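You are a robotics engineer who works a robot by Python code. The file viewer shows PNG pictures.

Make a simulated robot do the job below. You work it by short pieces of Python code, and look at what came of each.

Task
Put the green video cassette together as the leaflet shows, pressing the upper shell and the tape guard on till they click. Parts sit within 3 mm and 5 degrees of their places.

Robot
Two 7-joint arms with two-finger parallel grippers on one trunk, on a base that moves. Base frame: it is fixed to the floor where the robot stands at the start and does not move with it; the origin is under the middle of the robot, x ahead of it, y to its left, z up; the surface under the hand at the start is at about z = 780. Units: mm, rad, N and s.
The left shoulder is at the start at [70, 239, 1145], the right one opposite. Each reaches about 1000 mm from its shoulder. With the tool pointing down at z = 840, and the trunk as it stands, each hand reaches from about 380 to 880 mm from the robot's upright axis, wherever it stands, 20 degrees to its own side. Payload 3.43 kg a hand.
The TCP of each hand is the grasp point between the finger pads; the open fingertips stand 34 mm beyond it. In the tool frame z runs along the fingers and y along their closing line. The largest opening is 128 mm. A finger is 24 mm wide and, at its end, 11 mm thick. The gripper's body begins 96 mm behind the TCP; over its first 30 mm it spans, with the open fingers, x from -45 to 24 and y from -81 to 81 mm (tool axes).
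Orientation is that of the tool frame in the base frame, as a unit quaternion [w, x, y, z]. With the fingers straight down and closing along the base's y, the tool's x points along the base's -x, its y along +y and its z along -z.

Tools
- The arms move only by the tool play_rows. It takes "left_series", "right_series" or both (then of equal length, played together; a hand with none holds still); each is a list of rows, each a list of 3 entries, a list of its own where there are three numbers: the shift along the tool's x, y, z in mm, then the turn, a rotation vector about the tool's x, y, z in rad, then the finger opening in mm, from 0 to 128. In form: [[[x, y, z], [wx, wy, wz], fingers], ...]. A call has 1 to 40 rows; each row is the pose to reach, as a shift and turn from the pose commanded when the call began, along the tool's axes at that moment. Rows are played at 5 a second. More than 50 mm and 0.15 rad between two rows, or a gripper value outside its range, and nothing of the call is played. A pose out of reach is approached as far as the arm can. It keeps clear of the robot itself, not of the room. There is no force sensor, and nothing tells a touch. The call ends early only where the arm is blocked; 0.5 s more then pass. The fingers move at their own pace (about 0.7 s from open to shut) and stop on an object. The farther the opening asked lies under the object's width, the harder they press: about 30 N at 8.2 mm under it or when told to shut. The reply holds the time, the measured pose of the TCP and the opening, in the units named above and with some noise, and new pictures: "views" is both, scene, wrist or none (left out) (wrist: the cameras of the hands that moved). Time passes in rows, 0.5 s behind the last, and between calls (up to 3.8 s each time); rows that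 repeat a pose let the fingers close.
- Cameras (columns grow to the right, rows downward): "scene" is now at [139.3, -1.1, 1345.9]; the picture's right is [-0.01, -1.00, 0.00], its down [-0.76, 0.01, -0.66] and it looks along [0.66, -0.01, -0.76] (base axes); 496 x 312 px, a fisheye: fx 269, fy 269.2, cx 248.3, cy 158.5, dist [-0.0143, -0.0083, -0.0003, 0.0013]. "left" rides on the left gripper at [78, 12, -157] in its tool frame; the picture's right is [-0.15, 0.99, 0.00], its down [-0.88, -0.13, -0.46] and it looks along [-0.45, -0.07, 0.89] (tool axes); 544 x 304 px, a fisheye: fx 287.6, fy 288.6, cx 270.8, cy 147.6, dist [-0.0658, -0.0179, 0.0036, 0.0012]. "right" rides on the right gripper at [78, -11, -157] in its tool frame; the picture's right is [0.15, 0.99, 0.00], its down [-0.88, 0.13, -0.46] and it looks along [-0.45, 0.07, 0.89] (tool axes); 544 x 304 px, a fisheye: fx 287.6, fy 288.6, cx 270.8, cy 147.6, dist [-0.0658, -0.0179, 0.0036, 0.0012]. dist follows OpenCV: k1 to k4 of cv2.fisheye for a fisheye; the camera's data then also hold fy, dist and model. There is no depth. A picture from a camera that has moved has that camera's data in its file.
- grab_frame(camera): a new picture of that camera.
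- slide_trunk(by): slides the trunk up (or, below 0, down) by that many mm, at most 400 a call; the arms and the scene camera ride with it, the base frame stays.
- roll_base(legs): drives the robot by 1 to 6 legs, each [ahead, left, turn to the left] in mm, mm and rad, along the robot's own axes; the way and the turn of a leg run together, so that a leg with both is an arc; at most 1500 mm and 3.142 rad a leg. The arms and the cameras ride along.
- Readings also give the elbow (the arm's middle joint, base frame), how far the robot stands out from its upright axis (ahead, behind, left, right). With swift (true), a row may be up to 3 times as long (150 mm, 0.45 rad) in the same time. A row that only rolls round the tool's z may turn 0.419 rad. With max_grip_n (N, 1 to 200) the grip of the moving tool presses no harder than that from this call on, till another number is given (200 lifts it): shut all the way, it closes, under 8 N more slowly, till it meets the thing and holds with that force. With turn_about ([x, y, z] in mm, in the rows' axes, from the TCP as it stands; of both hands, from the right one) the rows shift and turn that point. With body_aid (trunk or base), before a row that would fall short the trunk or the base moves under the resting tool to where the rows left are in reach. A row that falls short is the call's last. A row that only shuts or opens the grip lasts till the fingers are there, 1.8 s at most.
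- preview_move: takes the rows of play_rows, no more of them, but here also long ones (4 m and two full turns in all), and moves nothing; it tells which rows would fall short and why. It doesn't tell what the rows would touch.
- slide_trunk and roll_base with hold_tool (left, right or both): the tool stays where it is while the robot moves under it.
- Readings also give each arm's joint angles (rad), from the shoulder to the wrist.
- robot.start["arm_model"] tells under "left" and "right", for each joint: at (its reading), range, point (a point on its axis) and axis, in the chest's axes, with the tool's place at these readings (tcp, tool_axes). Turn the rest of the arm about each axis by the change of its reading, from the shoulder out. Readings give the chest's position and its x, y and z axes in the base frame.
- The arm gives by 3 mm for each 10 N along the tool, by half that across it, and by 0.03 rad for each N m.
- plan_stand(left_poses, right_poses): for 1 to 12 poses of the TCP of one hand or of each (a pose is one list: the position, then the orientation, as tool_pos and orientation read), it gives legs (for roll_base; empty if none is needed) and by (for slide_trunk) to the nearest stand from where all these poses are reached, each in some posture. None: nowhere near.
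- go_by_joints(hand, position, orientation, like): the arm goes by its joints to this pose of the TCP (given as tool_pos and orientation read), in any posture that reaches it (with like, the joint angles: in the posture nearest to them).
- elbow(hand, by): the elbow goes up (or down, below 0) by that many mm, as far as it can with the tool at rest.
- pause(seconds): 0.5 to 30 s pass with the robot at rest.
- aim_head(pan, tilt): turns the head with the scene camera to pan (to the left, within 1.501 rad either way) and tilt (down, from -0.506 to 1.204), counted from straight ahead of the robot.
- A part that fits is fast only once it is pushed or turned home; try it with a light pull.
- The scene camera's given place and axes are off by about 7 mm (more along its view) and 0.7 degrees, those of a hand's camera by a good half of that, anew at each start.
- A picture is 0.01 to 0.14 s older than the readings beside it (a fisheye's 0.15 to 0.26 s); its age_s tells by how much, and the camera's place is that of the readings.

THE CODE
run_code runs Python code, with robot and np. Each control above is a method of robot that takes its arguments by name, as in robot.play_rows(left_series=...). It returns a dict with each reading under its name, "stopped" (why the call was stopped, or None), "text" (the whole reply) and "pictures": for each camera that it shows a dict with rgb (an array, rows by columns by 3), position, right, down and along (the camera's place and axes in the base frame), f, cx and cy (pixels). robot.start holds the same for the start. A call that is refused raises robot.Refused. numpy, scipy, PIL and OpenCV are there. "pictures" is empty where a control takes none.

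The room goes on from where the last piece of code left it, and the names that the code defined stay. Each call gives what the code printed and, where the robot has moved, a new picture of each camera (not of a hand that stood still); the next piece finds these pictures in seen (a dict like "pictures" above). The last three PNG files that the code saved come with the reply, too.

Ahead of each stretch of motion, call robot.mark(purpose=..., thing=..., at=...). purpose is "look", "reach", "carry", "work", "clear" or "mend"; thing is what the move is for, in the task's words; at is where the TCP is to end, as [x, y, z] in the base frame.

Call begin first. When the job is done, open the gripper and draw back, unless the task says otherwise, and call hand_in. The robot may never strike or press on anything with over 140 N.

Request:
begin()

```text
The code runs in /workdir/runs/start0.
time_s: 0.0
left_tool_pos: [622.7, 258.8, 1097.6]
left_orientation: [-0.001, 0.0, 1.0, 0.0]
left_finger_gap: 127.7
left_joint angles: [1.663, 0.689, -1.182, 1.618, -1.471, 2.012, -2.176]
left_elbow: [417.1, 489.5, 1188.9]
right_tool_pos: [479.5, -207.2, 1064.4]
right_orientation: [-0.001, 0.0, 1.0, 0.001]
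right_finger_gap: 128.1
right_joint angles: [1.543, 0.73, -1.042, 2.131, -1.302, 2.009, -1.684]
right_elbow: [406.2, -503.1, 1151.4]
trunk travel left (down, up): [-625.0, 315.0]
robot x, y, heading: [-1.3, -0.7, 0.005]
stands out: [679.0, 299.0, 573.0, 586.0]
chest position: [5.1, -0.4, 1145.3]
chest axes: [[1.0, 0.0, -0.0043], [0.0, 1.0, -0.0001], [0.0043, 0.0001, 1.0]]
head pan, tilt: [-0.014, 0.852]
at 0 s; pictures: scene, right, left
```

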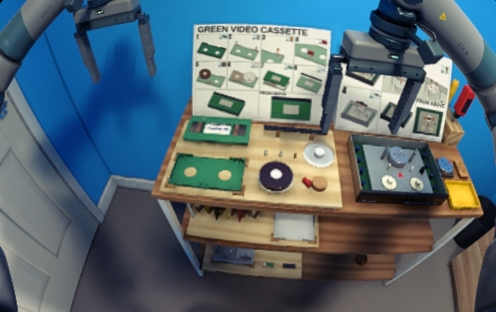

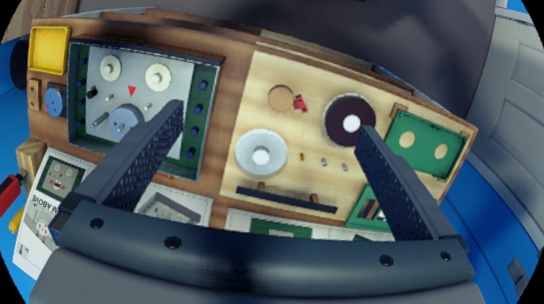

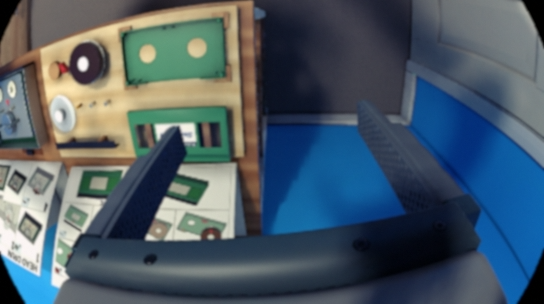

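```python
from PIL import Image
import cv2, json
print(robot.start.keys())
for k,v in robot.start.items():
    if k not in('pictures',):
        print(k, str(v)[:1500])
P=robot.start['pictures']
for k,p in P.items():
    print(k,{a:(b if a!='rgb' else b.shape) for a,b in p.items()})
def up(img,box=None,s=4,name='a.png'):
    if box is not None:
        img=img[box[1]:box[3],box[0]:box[2]]
    im=cv2.resize(np.ascontiguousarray(img),None,fx=s,fy=s,interpolation=cv2.INTER_CUBIC)
    Image.fromarray(im).save(name)
up(P['scene']['rgb'],(150,10,490,230),4,'a.png')
```

```text
dict_keys(['stopped', 'text', 'time_s', 'left_tool_pos', 'left_orientation', 'left_finger_gap', 'left_joint angles', 'left_elbow', 'right_tool_pos', 'right_orientation', 'right_finger_gap', 'right_joint angles', 'right_elbow', 'trunk travel left (down, up)', 'robot x, y, heading', 'stands out', 'chest position', 'chest axes', 'head pan, tilt', 'pictures', 'arm_model'])
stopped None
text time_s: 0.0
left_tool_pos: [622.7, 258.8, 1097.6]
left_orientation: [-0.001, 0.0, 1.0, 0.0]
left_finger_gap: 127.7
left_joint angles: [1.663, 0.689, -1.182, 1.618, -1.471, 2.012, -2.176]
left_elbow: [417.1, 489.5, 1188.9]
right_tool_pos: [479.5, -207.2, 1064.4]
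right_orientation: [-0.001, 0.0, 1.0, 0.001]
right_finger_gap: 128.1
right_joint angles: [1.543, 0.73, -1.042, 2.131, -1.302, 2.009, -1.684]
right_elbow: [406.2, -503.1, 1151.4]
trunk travel left (down, up): [-625.0, 315.0]
robot x, y, heading: [-1.3, -0.7, 0.005]
stands out: [679.0, 299.0, 573.0, 586.0]
chest position: [5.1, -0.4, 1145.3]
chest axes: [[1.0, 0.0, -0.0043], [0.0, 1.0, -0.0001], [0.0043, 0.0001, 1.0]]
head pan, tilt: [-0.014, 0.852]
time_s 0.0
left_tool_pos [622.7, 258.8, 1097.6]
left_orientation [-0.001, 0.0, 1.0, 0.0]
left_finger_gap 127.7
left_joint angles [1.663, 0.689, -1.182, 1.618, -1.471, 2.012, -2.176]
left_elbow [417.1, 489.5, 1188.9]
right_tool_pos [479.5, -207.2, 1064.4]
right_orientation [-0.001, 0.0, 1.0, 0.001]
right_finger_gap 128.1
right_joint angles [1.543, 0.73, -1.042, 2.131, -1.302, 2.009, -1.684]
right_elbow [406.2, -503.1, 1151.4]
trunk travel left (down, up) [-625.0, 315.0]
robot x, y, heading [-1.3, -0.7, 0.005]
stands out [679.0, 299.0, 573.0, 586.0]
chest position [5.1, -0.4, 1145.3]
chest axes [[1.0, 0.0, -0.0043], [0.0, 1.0, -0.0001], [0.0043, 0.0001, 1.0]]
head pan, tilt [-0.014, 0.852]
arm_model {'left': {'at': [1.664, 0.68888, -1.18211, 1.6174, -1.47201, 2.01167, -2.17695], 'range': [[-1.15192, 2.96706], [-0.40143, 2.56563], [-2.56563, 2.56563], [0.03491, 2.51327], [-2.86234, 2.86234], [-2.00713, 2.00713], [-3.00197, 3.00197]], 'point': [[65.1, 163.2, 0.7], [65.1, 239.4, 0.7], [163.8, 321.1, 10.3], [412.1, 488.4, 47.0], [493.2, 428.0, 96.5], [610.4, 257.8, 195.0], [610.9, 257.8, 140.0]], 'axis': [[0.0, -1.0, -0.0001], [-0.0972, -0.0001, 0.9953], [-0.7683, -0.6357, -0.0751], [0.3298, -0.2925, -0.8976], [-0.5122, 0.7432, -0.4304], [0.8217, 0.5699, 0.0062], [-0.0075, -0.0002, 1.0]], 'slides': [False, False, False, False, False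, False, False], 'tcp': [612.2, 257.9, -41.0], 'tool_axes': [[-1.0, -0.0003, -0.0075], [-0.0003, 1.0, 0.0002], [0.0075, 0.0002, -1.0]]}, 'right': {'at': [1.54357, 0.72885, -1.04161, 2.13175, -1.30271, 2.0094, -1.68442], 'range': [[-1.15192, 2.96706], [-0.40143, 2.56563], [-2.56563, 2.56563], [0.03491, 2.51327], [-2.86234, 2.86234], [-2.00713, 2.00713], [-3.00197, 3.00197]], 'point': [[65.1, -163.4, 0.6], [65.1, -239.5, 0.6], [160.9, -325.1, -1.6], [403.7, -503.8, 9.3], [445.2, -414.2, 63.2], [468.1, -208.3, 160.6], [468.5, -208.3, 105.6]], 'axis': [[0.0, -1.0, -0.0001], [-0.023, 0.0001, -0.9997], [0.7457, -0.666, -0.0172], [-0.3164, -0.3766, 0.8707], [0.0997, 0.8995, 0.4254], [-0.9935, 0.1137, -0.0075], [0.0075, -0.0001, -1.0]], 'slides': [False, False, False, False, False, False, False], 'tcp': [469.8, -208.3, -75.4], 'tool_axes': [[-1.0, 0.0004,
scene {'position': array([ 1.3930e+02, -1.1000e+00,  1.3459e+03]), 'right': array([-1.470e-02, -9.999e-01,  1.000e-04]), 'down': array([-0.755 ,  0.011 , -0.6557]), 'along': array([ 0.6556, -0.0097, -0.7551]), 'f': 269.0, 'cx': 248.3, 'cy': 158.5, 'fy': 269.2, 'dist': array([-0.0143, -0.0083, -0.0003,  0.0013]), 'model': 'fisheye', 'age_s': 0.208, 'rgb': (312, 496, 3)}
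right {'position': array([ 402., -220., 1223.]), 'right': array([-1.444e-01,  9.895e-01, -3.000e-04]), 'down': array([0.8807, 0.1286, 0.4558]), 'along': array([ 0.451 ,  0.0655, -0.8901]), 'f': 287.6, 'cx': 270.8, 'cy': 147.6, 'fy': 288.6, 'dist': array([-0.0658, -0.0179,  0.0036,  0.0012]), 'model': 'fisheye', 'age_s': 0.218, 'rgb': (304, 544, 3)}
left {'position': array([ 544.7,  269.4, 1253.6]), 'right': array([0.1463, 0.9893, 0.    ]), 'down': array([ 0.8812, -0.1303,  0.4545]), 'along': array([ 0.4496, -0.0664, -0.8907]), 'f': 287.6, 'cx': 270.8, 'cy': 147.6, 'fy': 288.6, 'dist': array([-0.0658, -0.0179,  0.0036,  0.0012]), 'model': 'fisheye', 'age_s': 0.183, 'rgb': (304, 544, 3)}
at 0 s; pictures: a.png
```

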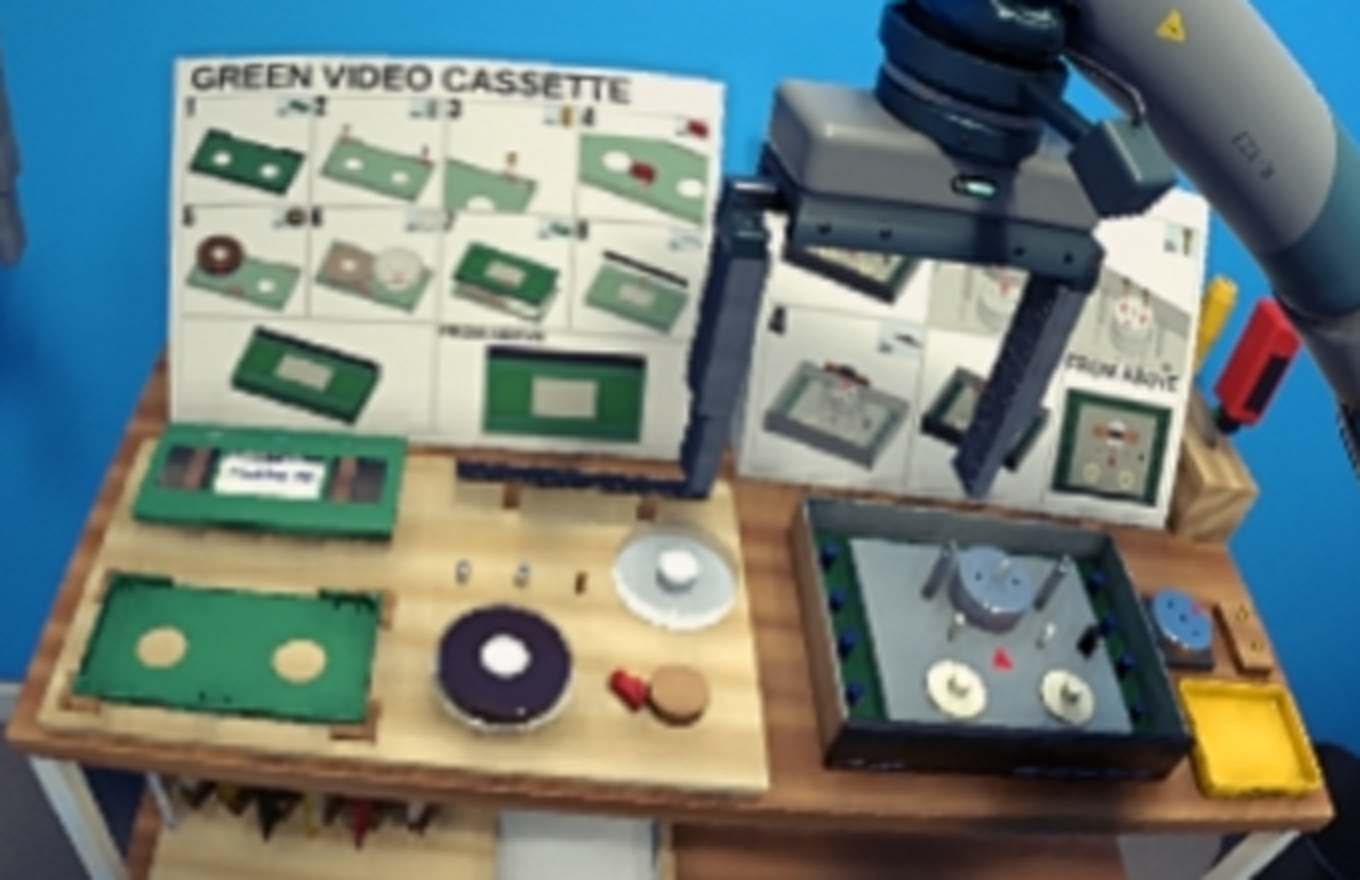

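```python
def grab(cam,n=1):
    ims=[];p=None
    for i in range(n):
        r=robot.grab_frame(camera=cam)
        p=r['pictures'][cam]
        ims.append(p['rgb'].astype(np.float32))
    p=dict(p); p['rgb']=np.clip(np.mean(ims,0)+0.5,0,255).astype(np.uint8); p['f32']=np.mean(ims,0)
    return p
r=robot.grab_frame(camera='scene'); print(r['text'])
S0=grab('scene',8); L0=grab('left',8); R0=grab('right',8)
up(S0['rgb'],(185,15,335,130),9,'a.png')
up(L0['rgb'],(20,0,290,260),5,'b.png')
up(R0['rgb'],(220,40,490,250),5,'c.png')
```

```text
taken
at 0 s; pictures: a.png, b.png, c.png
```

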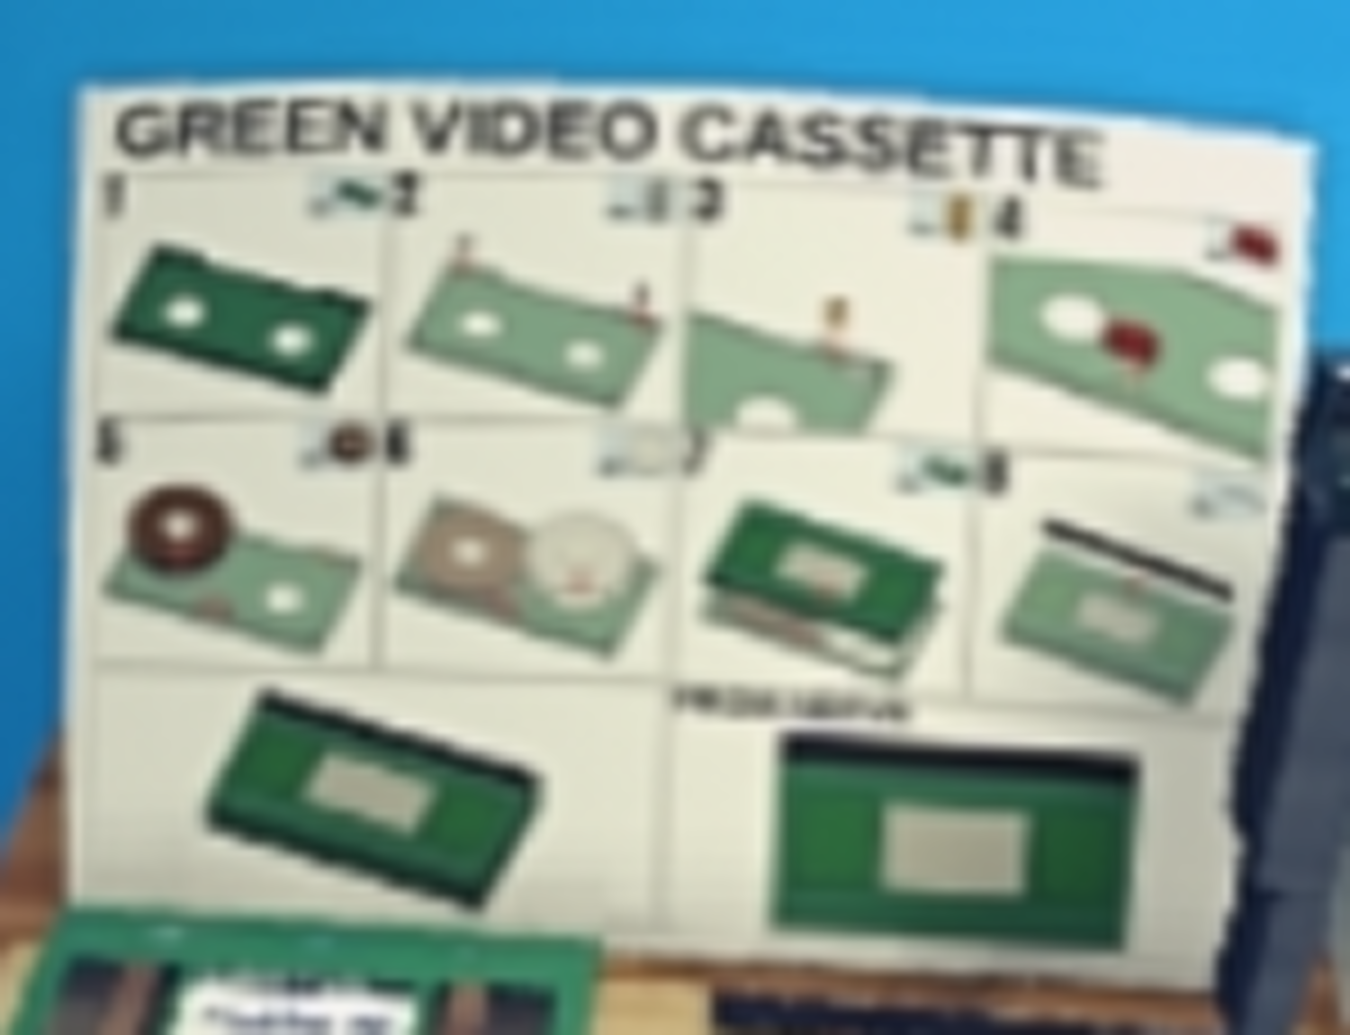

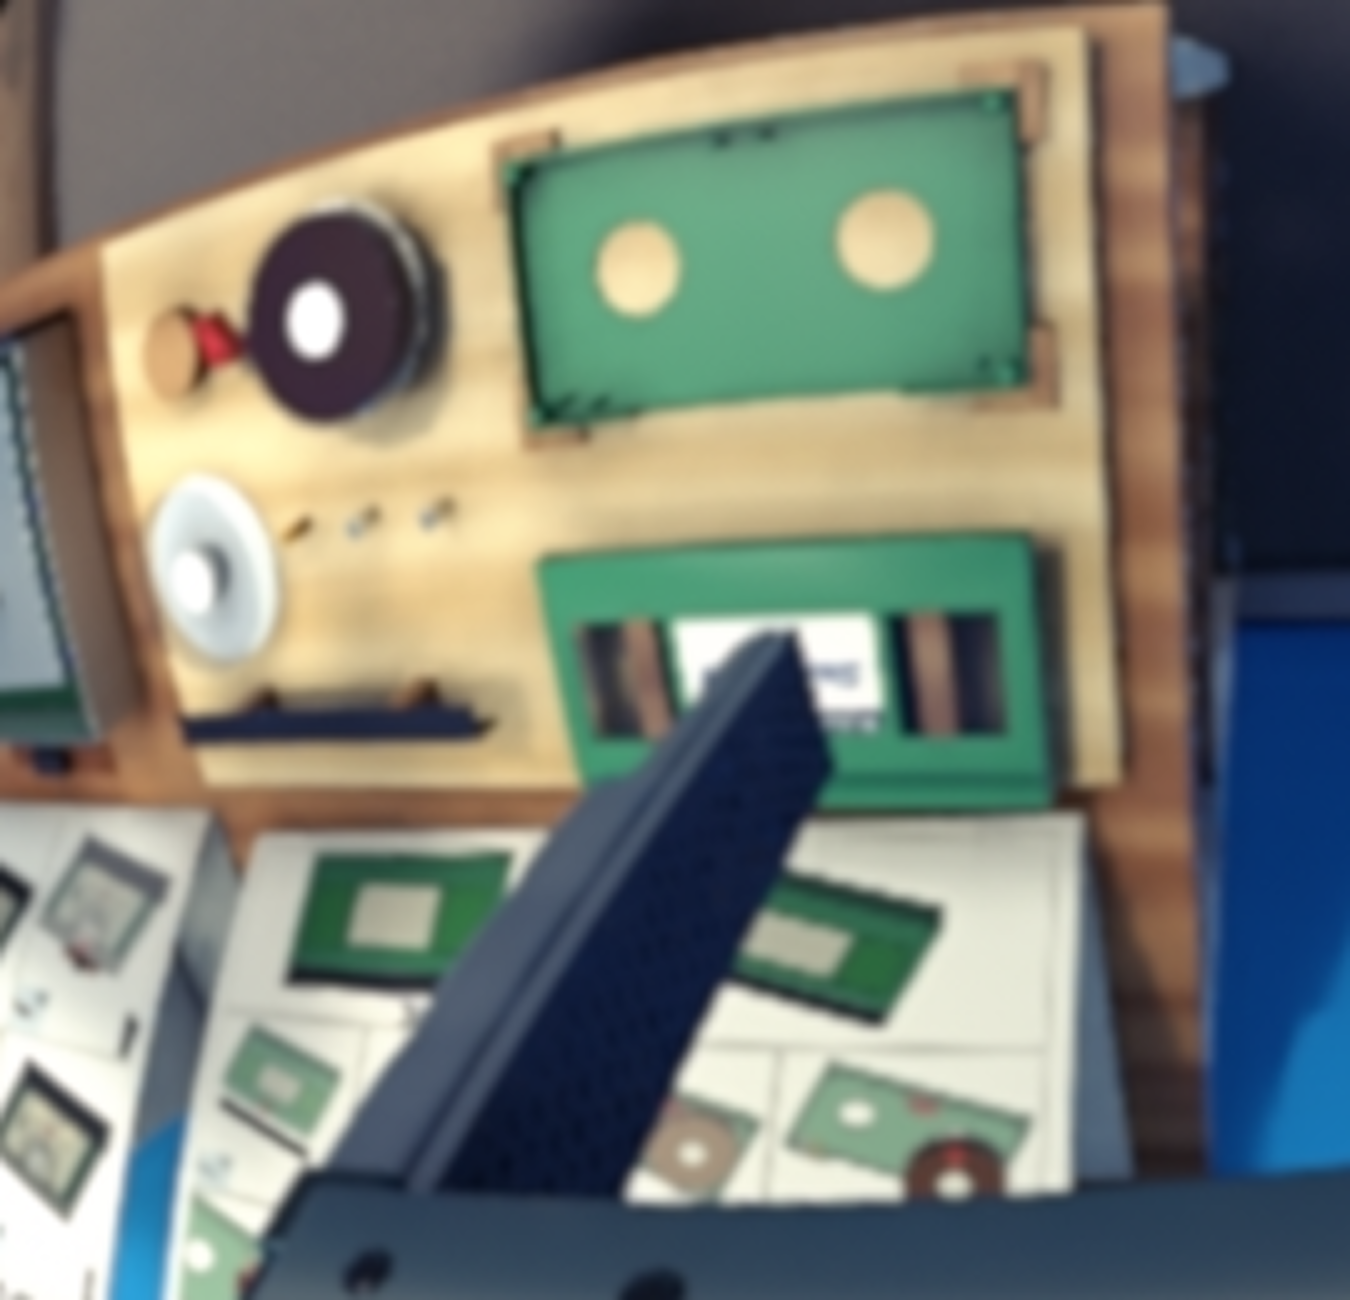

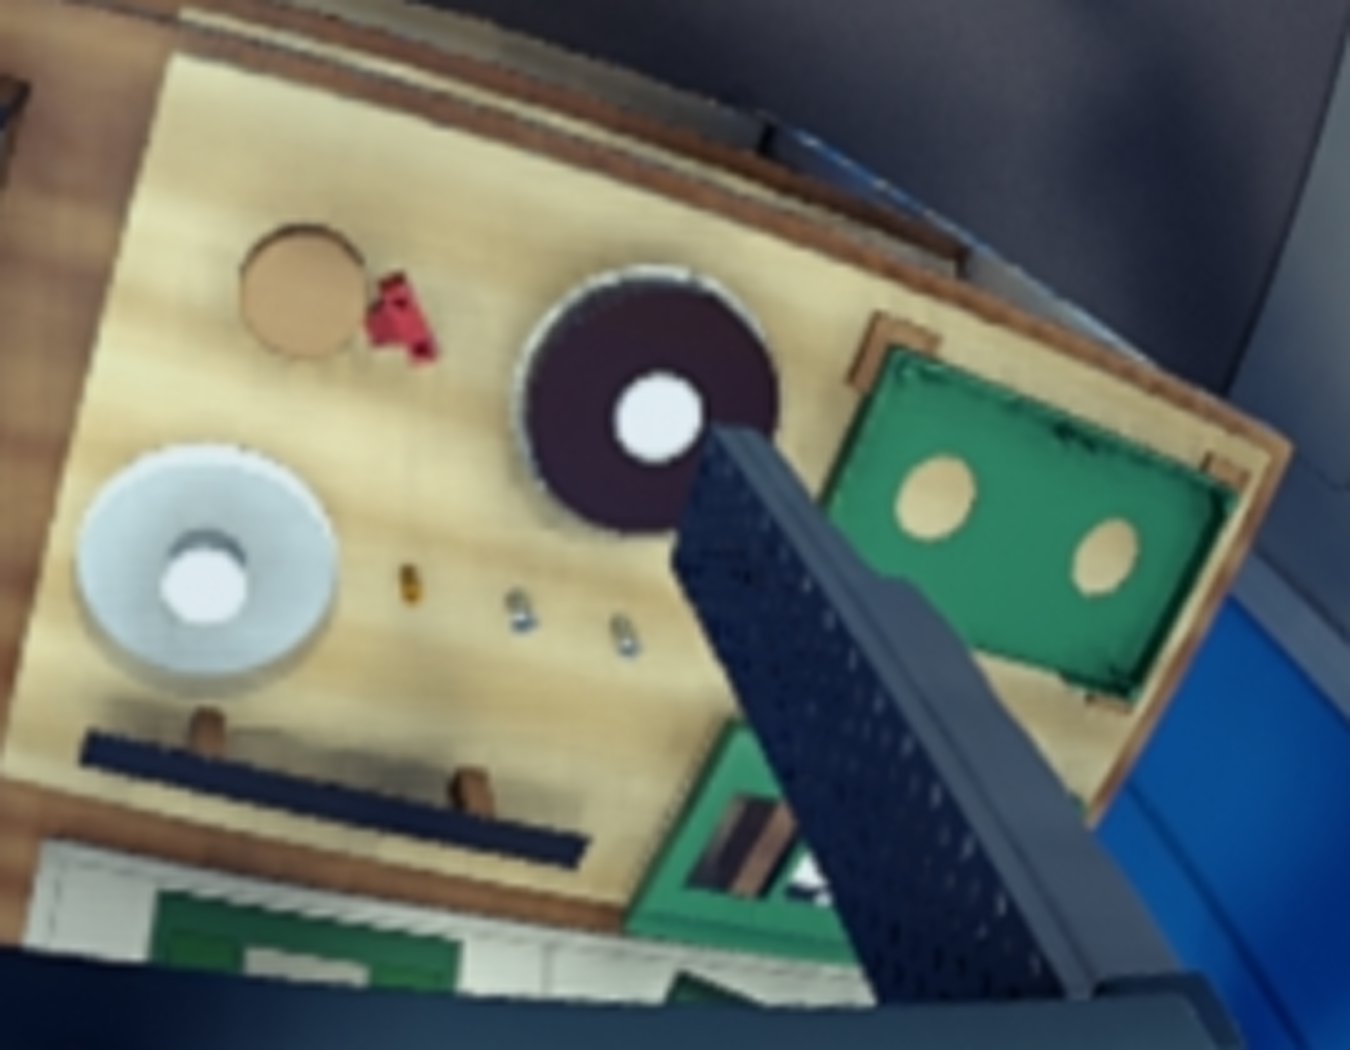

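```python
from scipy.spatial.transform import Rotation as Rot
from scipy.optimize import least_squares
def camR(p):
    R=np.array([p['right'],p['down'],p['along']],float)
    U,_,Vt=np.linalg.svd(R); return U@Vt
def proj(p,X):
    X=np.asarray(X,float); sh=X.shape[:-1]
    c=(X.reshape(-1,3)-p['position'])@camR(p).T
    r=np.hypot(c[:,0],c[:,1]); th=np.arctan2(r,c[:,2]); k=p['dist']
    td=th*(1+k[0]*th**2+k[1]*th**4+k[2]*th**6+k[3]*th**8)
    s=td/np.maximum(r,1e-9)
    return np.stack([p['f']*c[:,0]*s+p['cx'],p['fy']*c[:,1]*s+p['cy']],-1).reshape(sh+(2,))
def ray(p,uv):
    x=(uv[0]-p['cx'])/p['f']; y=(uv[1]-p['cy'])/p['fy']; td=np.hypot(x,y); k=p['dist']; th=td
    for i in range(30):
        th=td/(1+k[0]*th**2+k[1]*th**4+k[2]*th**6+k[3]*th**8)
    s=np.sin(th)/max(td,1e-9)
    return camR(p).T@np.array([x*s,y*s,np.cos(th)])
def onz(p,uv,z):
    d=ray(p,uv); return p['position']+d*(z-p['position'][2])/d[2]
def tri(obs):
    A=np.zeros((3,3));b=np.zeros(3)
    for p,uv in obs:
        d=ray(p,uv);M=np.eye(3)-np.outer(d,d);A+=M;b+=M@p['position']
    X=np.linalg.solve(A,b)
    return X,[np.round(proj(p,X)-uv,1) for p,uv in obs]
def ortho(p,z,x0,x1,y0,y1,s=3,grid=None,name=None):
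    # picture: up = +x, left = +y
    xs=x1-(np.arange(int((x1-x0)*s))+.5)/s; ys=y1-(np.arange(int((y1-y0)*s))+.5)/s
    X,Y=np.meshgrid(xs,ys,indexing='ij')
    uv=proj(p,np.stack([X,Y,np.full_like(X,z)],-1)).astype(np.float32)
    src=p.get('f32',p['rgb']).astype(np.float32)
    im=np.clip(cv2.remap(src,uv[...,0],uv[...,1],cv2.INTER_CUBIC),0,255).astype(np.uint8)
    if grid:
        for x in np.arange(np.ceil(x0/grid)*grid,x1,grid):
            r=int((x1-x)*s); cv2.line(im,(0,r),(12,r),(255,255,0),1); cv2.putText(im,'%d'%x,(14,r+4),0,0.4,(255,255,0),1)
            for y in np.arange(np.ceil(y0/grid)*grid,y1,grid):
                cv2.drawMarker(im,(int((y1-y)*s),r),(255,0,255),cv2.MARKER_CROSS,5,1)
        for y in np.arange(np.ceil(y0/grid)*grid,y1,grid):
            c=int((y1-y)*s); cv2.line(im,(c,0),(c,12),(255,255,0),1); cv2.putText(im,'%d'%y,(c-12,24),0,0.4,(255,255,0),1)
    if name: Image.fromarray(im).save(name)
    return im
def px(box0,s,u,v): return np.array([box0[0]+(u+.5)/s-.5,box0[1]+(v+.5)/s-.5])
sp=lambda u,v:(S0,px((150,10),4,u,v)); lp=lambda u,v:(L0,px((20,0),5,u,v)); rp=lambda u,v:(R0,px((220,40),5,u,v))
for n,o in dict(holeL=[sp(161,648),lp(885,240),rp(1105,556)],holeR=[sp(299,661),lp(638,268),rp(935,497)],hubF=[sp(505,655),lp(315,320),rp(658,417)],hubE=[sp(677,567),lp(192,583),rp(204,585)],wood=[sp(679,692),lp(172,352),rp(303,293)],cor=[sp(768,787),lp(104,248),rp(172,55)]).items():
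    print(n,tri(o))
ortho(S0,790,380,760,-260,260,2.6,50,'a.png');ortho(L0,790,380,760,-260,260,2.6,50,'b.png');ortho(R0,790,380,760,-260,260,2.6,50,'c.png');
```

```text
holeL (array([576.8566273 , 144.88729449, 794.7565744 ]), [array([ 0.9, -0.8]), array([ 1.3, -1.2]), array([ 0.1, -0.3])])
holeR (array([565.46332608,  53.20892584, 793.94133886]), [array([ 0.6, -0.7]), array([ 0.8, -0.6]), array([ 0.1, -0.5])])
hubF (array([542.54563714, -74.80221984, 825.76166041]), [array([-0. , -0.3]), array([0.1, 0.1]), array([-0. , -0.6])])
hubE (array([ 627.55857717, -203.84096004,  811.46290456]), [array([ 0.1, -0.3]), array([0.1, 0.4]), array([ 0.3, -0.9])])
wood (array([ 528.35269718, -187.32734979,  801.08739947]), [array([-0.4, -0. ]), array([-0.2,  0.6]), array([-0.1, -1. ])])
cor (array([ 462.9539908 , -237.71006557,  787.26594778]), [array([-0.5, -0.1]), array([-0.2,  0.2]), array([-0.5, -0.6])])
at 0 s; pictures: a.png, b.png, c.png
```

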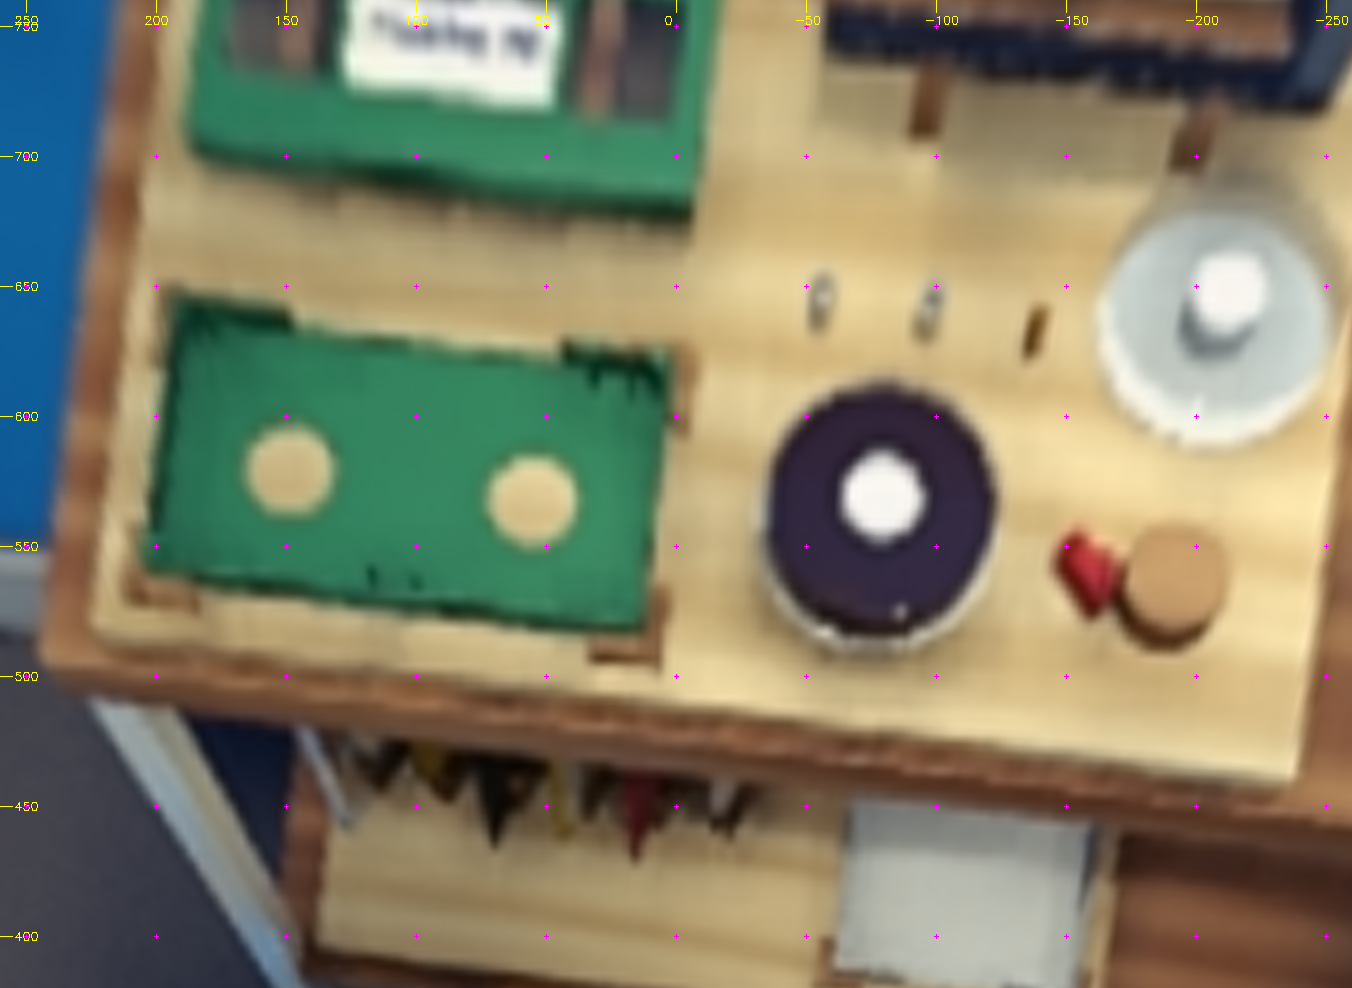

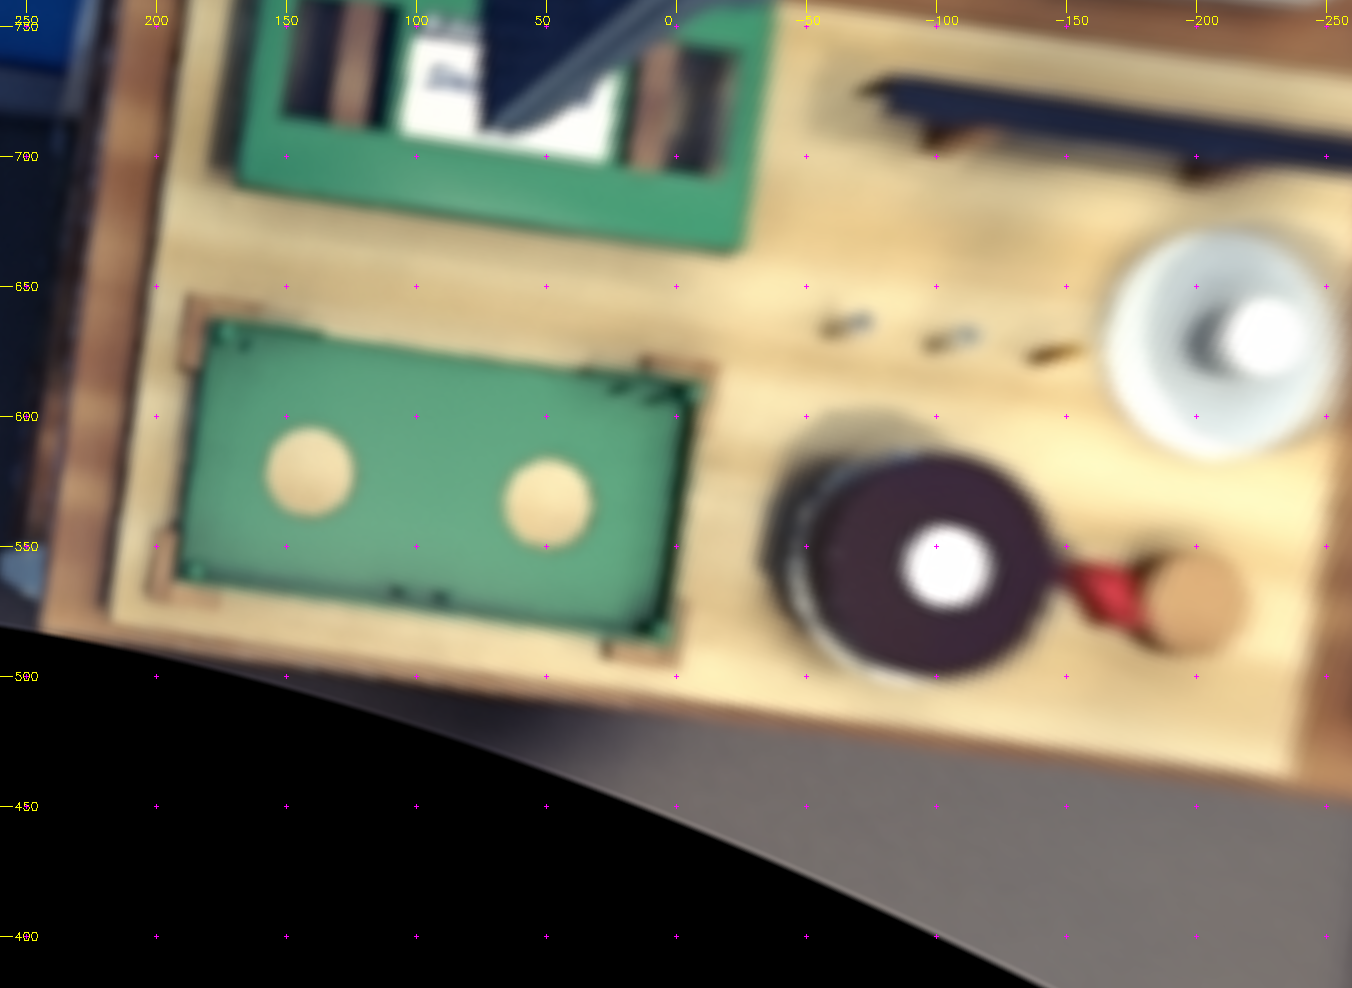

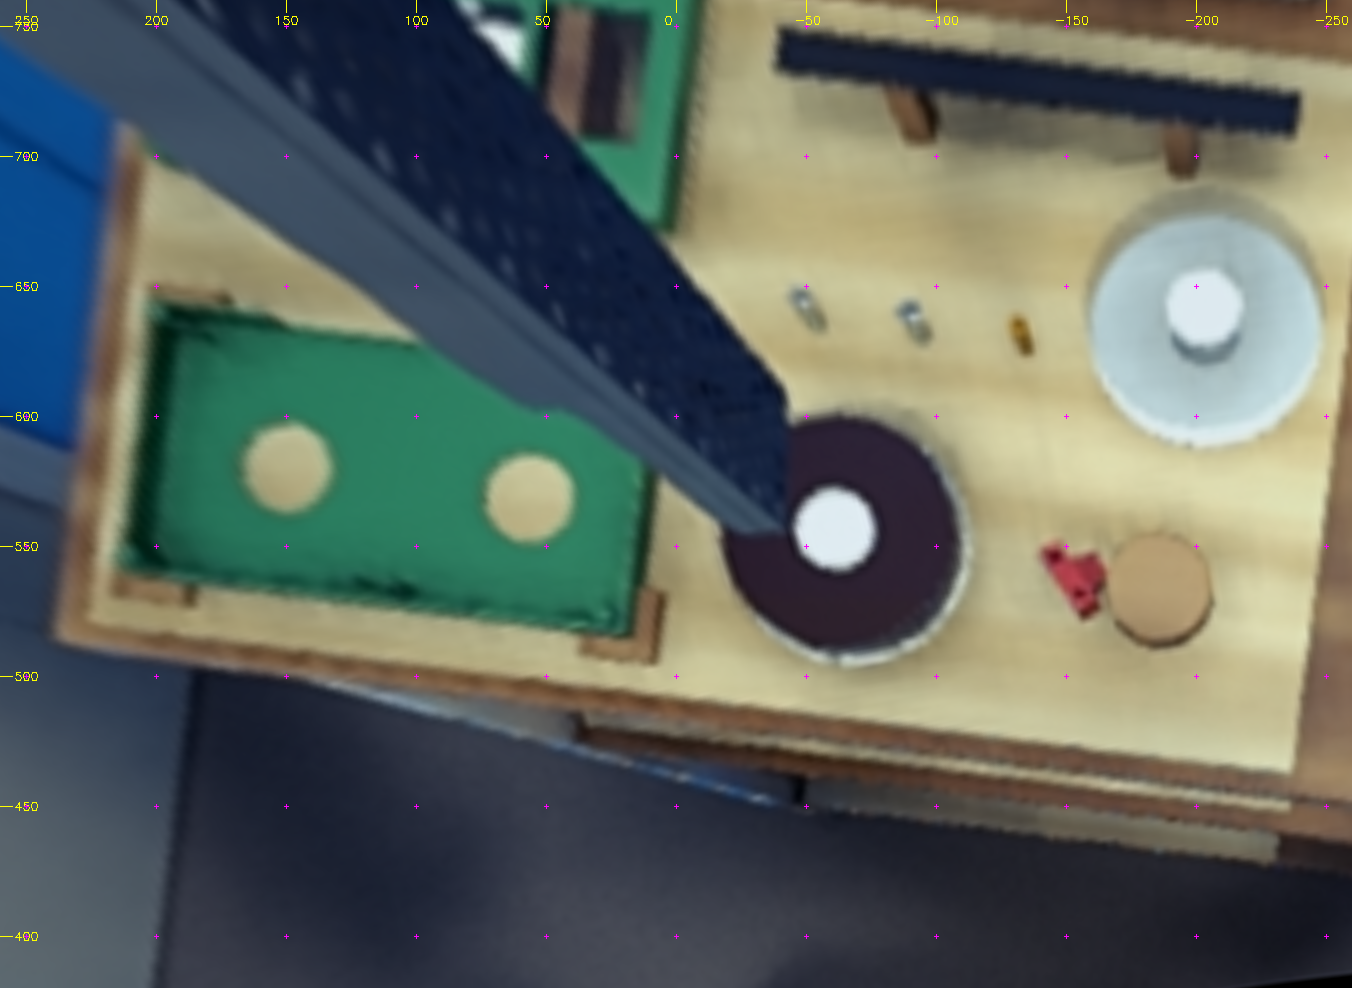

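```python
r=robot.grab_frame(camera='right'); print({k:v for k,v in r.items() if k!='pictures'})
for i in range(4):
    p=robot.grab_frame(camera='right')['pictures']['right']; print(p['position'],p['right'],p['along'],p['age_s'])
s9=lambda u,v:(S0,px((185,15),9,u,v))
for n,o in dict(holeA=[s9(283,598),lp(855,1111)],lock=[s9(213,608),lp(922,1104)],lab=[s9(955,850),lp(395,916)],c=[s9(210,825),lp(942,908)],lab8=[s9(1117,617),lp(280,1082)]).items():
    print(n,tri(o))
print([m for m in dir(robot) if not m.startswith('_')])
import inspect
for m in ['play_rows','preview_move','mark','go_by_joints','grab_frame','pause']:
    try: print(m,inspect.signature(getattr(robot,m)),getattr(robot,m).__doc__)
    except Exception as e: print(m,e)
```

```text
{'stopped': None, 'text': 'taken', 'taken': ''}
[ 402. -220. 1223.] [-1.444e-01  9.895e-01 -3.000e-04] [ 0.451   0.0655 -0.8901] 0.218
[ 402. -220. 1223.] [-1.444e-01  9.895e-01 -3.000e-04] [ 0.451   0.0655 -0.8901] 0.218
[ 402. -220. 1223.] [-1.444e-01  9.895e-01 -3.000e-04] [ 0.451   0.0655 -0.8901] 0.218
[ 402. -220. 1223.] [-1.444e-01  9.895e-01 -3.000e-04] [ 0.451   0.0655 -0.8901] 0.218
holeA (array([842.69632825,  87.45155877, 900.13072049]), [array([ 0.1, -0.1]), array([ 0.1, -0.2])])
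lock (array([843.43001873, 111.66823277, 897.06596171]), [array([ 0.1, -0.2]), array([ 0.2, -0.4])])
lab (array([ 791.29315653, -142.10424828,  826.05617297]), [array([-0.2,  0.4]), array([-0.3,  0.5])])
c (array([809.46168729, 115.74631063, 828.11906823]), [array([ 0.2, -0.2]), array([ 0.3, -0.4])])
lab8 (array([ 826.76656592, -195.46328109,  899.74016133]), [array([-0.4,  0.9]), array([-0.5,  1.2])])
['Refused', 'start']
play_rows (**given) None
preview_move (**given) None
mark (**given) None
go_by_joints (**given) None
grab_frame (**given) None
pause (**given) None
at 0 s; pictures: none, as the robot has not moved
```

```python
from scipy.spatial.transform import Slerp
from scipy.interpolate import CubicSpline, PchipInterpolator
RD=np.diag([-1.,1,-1])
def ori(yaw=0,tilt=0,roll=0):
    return Rot.from_euler('z',yaw,degrees=True).as_matrix()@Rot.from_euler('y',-tilt,degrees=True).as_matrix()@Rot.from_euler('x',roll,degrees=True).as_matrix()@RD
def q2R(q): return Rot.from_quat([q[1],q[2],q[3],q[0]]).as_matrix()
def R2q(R): q=Rot.from_matrix(R).as_quat(); return [q[3],q[0],q[1],q[2]]
st=robot.start
cmd={h:[np.array(st[h+'_tool_pos'],float),q2R(st[h+'_orientation']),128.] for h in('left','right')}
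last=st; LOG=[]; VIEWS={}
def mkrows(h,wps,v=35,w=0.11,nmin=2,hold=0):
    p0,R0_,g0=cmd[h]
    Ps=[p0]+[np.array(a[0],float) for a in wps]; Rs=[R0_]+[a[1] for a in wps]; Gs=[g0]+[a[2] for a in wps]
    rv=[Rot.from_matrix(R0_.T@R).as_rotvec() for R in Rs]
    d=[max(np.linalg.norm(Ps[i+1]-Ps[i])/v,np.linalg.norm(rv[i+1]-rv[i])/w,1e-3) for i in range(len(wps))]
    s=np.r_[0,np.cumsum(d)]
    f=PchipInterpolator(s,np.c_[np.array(Ps),np.array(rv),np.array(Gs,float)])
    n=max(nmin,int(np.ceil(s[-1]*1.25)))
    while True:
        t=np.arange(1,n+1)/n; e=0.5*t+0.5*(3*t**2-2*t**3)
        A=f(e*s[-1]); B=np.vstack([np.r_[p0,0,0,0,g0],A])
        dp=np.linalg.norm(np.diff(B[:,:3],axis=0),axis=1).max(); dr=np.linalg.norm(np.diff(B[:,3:6],axis=0),axis=1).max()
        if dp<48 and dr<0.145: break
        n+=1
    rows=[[(R0_.T@(a[:3]-p0)).tolist(),a[3:6].tolist(),float(np.clip(a[6],0,128))] for a in A]
    return rows+[rows[-1]]*hold
def meas(h,r=None):
    r=r or last
    return np.array(r[h+'_tool_pos'],float),q2R(r[h+'_orientation'])
def report(h,r):
    p,R=meas(h,r); c=cmd[h]
    print(h,'t',r['time_s'],'pos',p,'err',np.round(p-c[0],1),'roterr(deg,base)',np.round(np.degrees(Rot.from_matrix(R@c[1].T).as_rotvec()),2),'gap',r[h+'_finger_gap'],'stopped',r['stopped'])
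def play(h,rows,**kw):
    global last
    r=robot.play_rows(**{h+'_series':rows},**kw); last=r
    p0,R0_,g0=cmd[h]; e=rows[-1]
    cmd[h]=[p0+R0_@np.array(e[0]),R0_@Rot.from_rotvec(e[1]).as_matrix(),e[2]]
    LOG.append((h,[x.copy() if hasattr(x,'copy') else x for x in cmd[h]],{k:v for k,v in r.items() if k!='pictures'}))
    report(h,r)
    if r['stopped']: print(r['text'])
    return r
def go(h,wps,v=35,w=0.11,nmin=2,hold=0,**kw):
    return play(h,mkrows(h,wps,v,w,nmin,hold),**kw)
def prev(h,wps,**kw):
    rows=mkrows(h,wps,**kw); r=robot.preview_move(**{h+'_series':rows}); print(len(rows),r['text'])
def snap(name,h='right',n=6):
    p=grab(h,n)
    if h!='scene':
        p['tcp'],p['Rt']=meas(h); p['cmd']=[cmd[h][0].copy(),cmd[h][1].copy(),cmd[h][2]]; p['gap']=last[h+'_finger_gap']
    p['cam']=h; VIEWS[name]=p; return p
a=robot.grab_frame(camera='right')['pictures']['right']['rgb'].astype(float);b=robot.grab_frame(camera='right')['pictures']['right']['rgb'].astype(float)
print('frame noise',(a-b).std())
W=[([765,-88,972],ori(-10,36),128)]
prev('right',W)
```

```text
frame noise 1.3327555737696302
12 every row is in reach
at 0 s; pictures: scene
```

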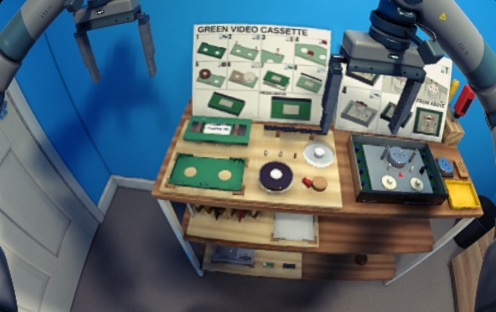

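```python
def nominal(h):
    if h=='right': t=np.array([78,-11,-157.]); Rc=np.array([[.15,.99,0],[-.88,.13,-.46],[-.45,.07,.89]])
    else: t=np.array([78,12,-157.]); Rc=np.array([[-.15,.99,0],[-.88,-.13,-.46],[-.45,-.07,.89]])
    return t,Rc
HE={}
for h,p in (('right',R0),('left',L0)):
    tp,Rt=meas(h,st); HE[h]=(Rt.T@(p['position']-tp),camR(p)@Rt); print(h,HE[h])
def vcam(h,pos,Rt,he=None,base=None):
    t,Rc=he or HE[h]; p=dict(base or (R0 if h=='right' else L0)); M=Rc@Rt.T
    p['position']=np.array(pos)+Rt@t; p['right'],p['down'],p['along']=M; return p
Lp=np.array([[842.7,87.5,900],[791.3,-142,826],[809.5,115.7,828],[826.8,-195.5,899.7]])
co=np.linalg.lstsq(np.c_[Lp[:,1:],np.ones(4)],Lp[:,0],rcond=None)[0]; print(co)
def onleaf(p,uv):
    d=ray(p,uv);o=p['position']; t=(co[0]*o[1]+co[1]*o[2]+co[2]-o[0])/(d[0]-co[0]*d[1]-co[1]*d[2]); return o+t*d
pan={k:onleaf(*s9(*v)) for k,v in dict(p2L=(462,255),p2R=(642,300),p3=(835,330),p4=(1133,350),p4i=(1255,245),p7=(820,570),p8=(1135,570),p8L=(1045,525),p8R=(1232,592),top=(955,760),fin=(380,790)).items()}
for k in pan: print(k,pan[k].round())
for W in [([765,-88,972],ori(-10,36)),([765,-100,985],ori(-10,42)),([770,-105,975],ori(-12,45))]:
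    c=vcam('right',*W); print(c['position'].round(),{k:proj(c,v).round().tolist() for k,v in pan.items()})
```

```text
right (array([  77.81706997,  -12.48293003, -158.46996586]), array([[ 0.14436323,  0.98952142,  0.00257416],
       [-0.87983601,  0.12955059, -0.45728026],
       [-0.4528221 ,  0.06374962,  0.88931892]]))
left (array([  78.31184369,   10.6       , -155.84368816]), array([[-1.46265378e-01,  9.89245334e-01, -3.28129713e-04],
       [-8.80257364e-01, -1.30302244e-01, -4.56254641e-01],
       [-4.51390531e-01, -6.64454192e-02,  8.89849198e-01]]))
[6.06677346e-02 5.05788442e-01 3.82901534e+02]
p2L [ 893.   25. 1005.]
p2R [883. -35. 992.]
p3 [875. -99. 985.]
p4 [ 869. -199.  985.]
p4i [ 885. -241. 1022.]
p7 [838. -94. 912.]
p8 [ 835. -202.  918.]
p8L [ 843. -171.  930.]
p8R [ 830. -237.  913.]
top [ 807. -142.  855.]
fin [811.  56. 840.]
[ 609.  -73. 1054.] {'p2L': [386.0, 237.0], 'p2R': [332.0, 222.0], 'p3': [267.0, 210.0], 'p4': [168.0, 199.0], 'p4i': [136.0, 229.0], 'p7': [276.0, 124.0], 'p8': [168.0, 123.0], 'p8L': [197.0, 139.0], 'p8R': [140.0, 117.0], 'top': [231.0, 57.0], 'fin': [418.0, 63.0]}
[ 601.  -84. 1051.] {'p2L': [395.0, 215.0], 'p2R': [344.0, 199.0], 'p3': [281.0, 187.0], 'p4': [183.0, 176.0], 'p4i': [150.0, 207.0], 'p7': [291.0, 102.0], 'p8': [183.0, 101.0], 'p8L': [212.0, 117.0], 'p8R': [154.0, 95.0], 'top': [246.0, 36.0], 'fin': [430.0, 47.0]}
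[ 604.  -82. 1032.] {'p2L': [405.0, 218.0], 'p2R': [354.0, 203.0], 'p3': [290.0, 191.0], 'p4': [189.0, 180.0], 'p4i': [157.0, 211.0], 'p7': [299.0, 104.0], 'p8': [187.0, 104.0], 'p8L': [217.0, 120.0], 'p8R': [157.0, 98.0], 'top': [251.0, 34.0], 'fin': [443.0, 45.0]}
at 0 s; pictures: none, as the robot has not moved
```

```python
W=[([765,-112,985],ori(-11,44),128)]
robot.mark(purpose='look',thing='leaflet',at=[765,-112,985])
r=go('right',W)
A=snap('leaf',n=8)
up(A['rgb'][::-1,::-1],(60,40,460,304),3.5,'a.png')
def leafview(p,y0,y1,z0,z1,s,name):
    Z,Y=np.meshgrid(z1-(np.arange(int((z1-z0)*s*1.12))+.5)/(s*1.12),y1-(np.arange(int((y1-y0)*s))+.5)/s,indexing='ij')
    uv=proj(p,np.stack([co[0]*Y+co[1]*Z+co[2],Y,Z],-1)).astype(np.float32)
    Image.fromarray(np.clip(cv2.remap(p['f32'],uv[...,0],uv[...,1],cv2.INTER_LANCZOS4),0,255).astype(np.uint8)).save(name)
leafview(A,-260,-40,875,1035,6,'b.png')
```

```text
right t 3.7 pos [ 763.  -113.7  987.7] err [-2.  -1.7  2.7] roterr(deg,base) [-0.1   0.11 -0.06] gap 128.1 stopped None
at 4 s; pictures: scene, right, a.png, b.png
```

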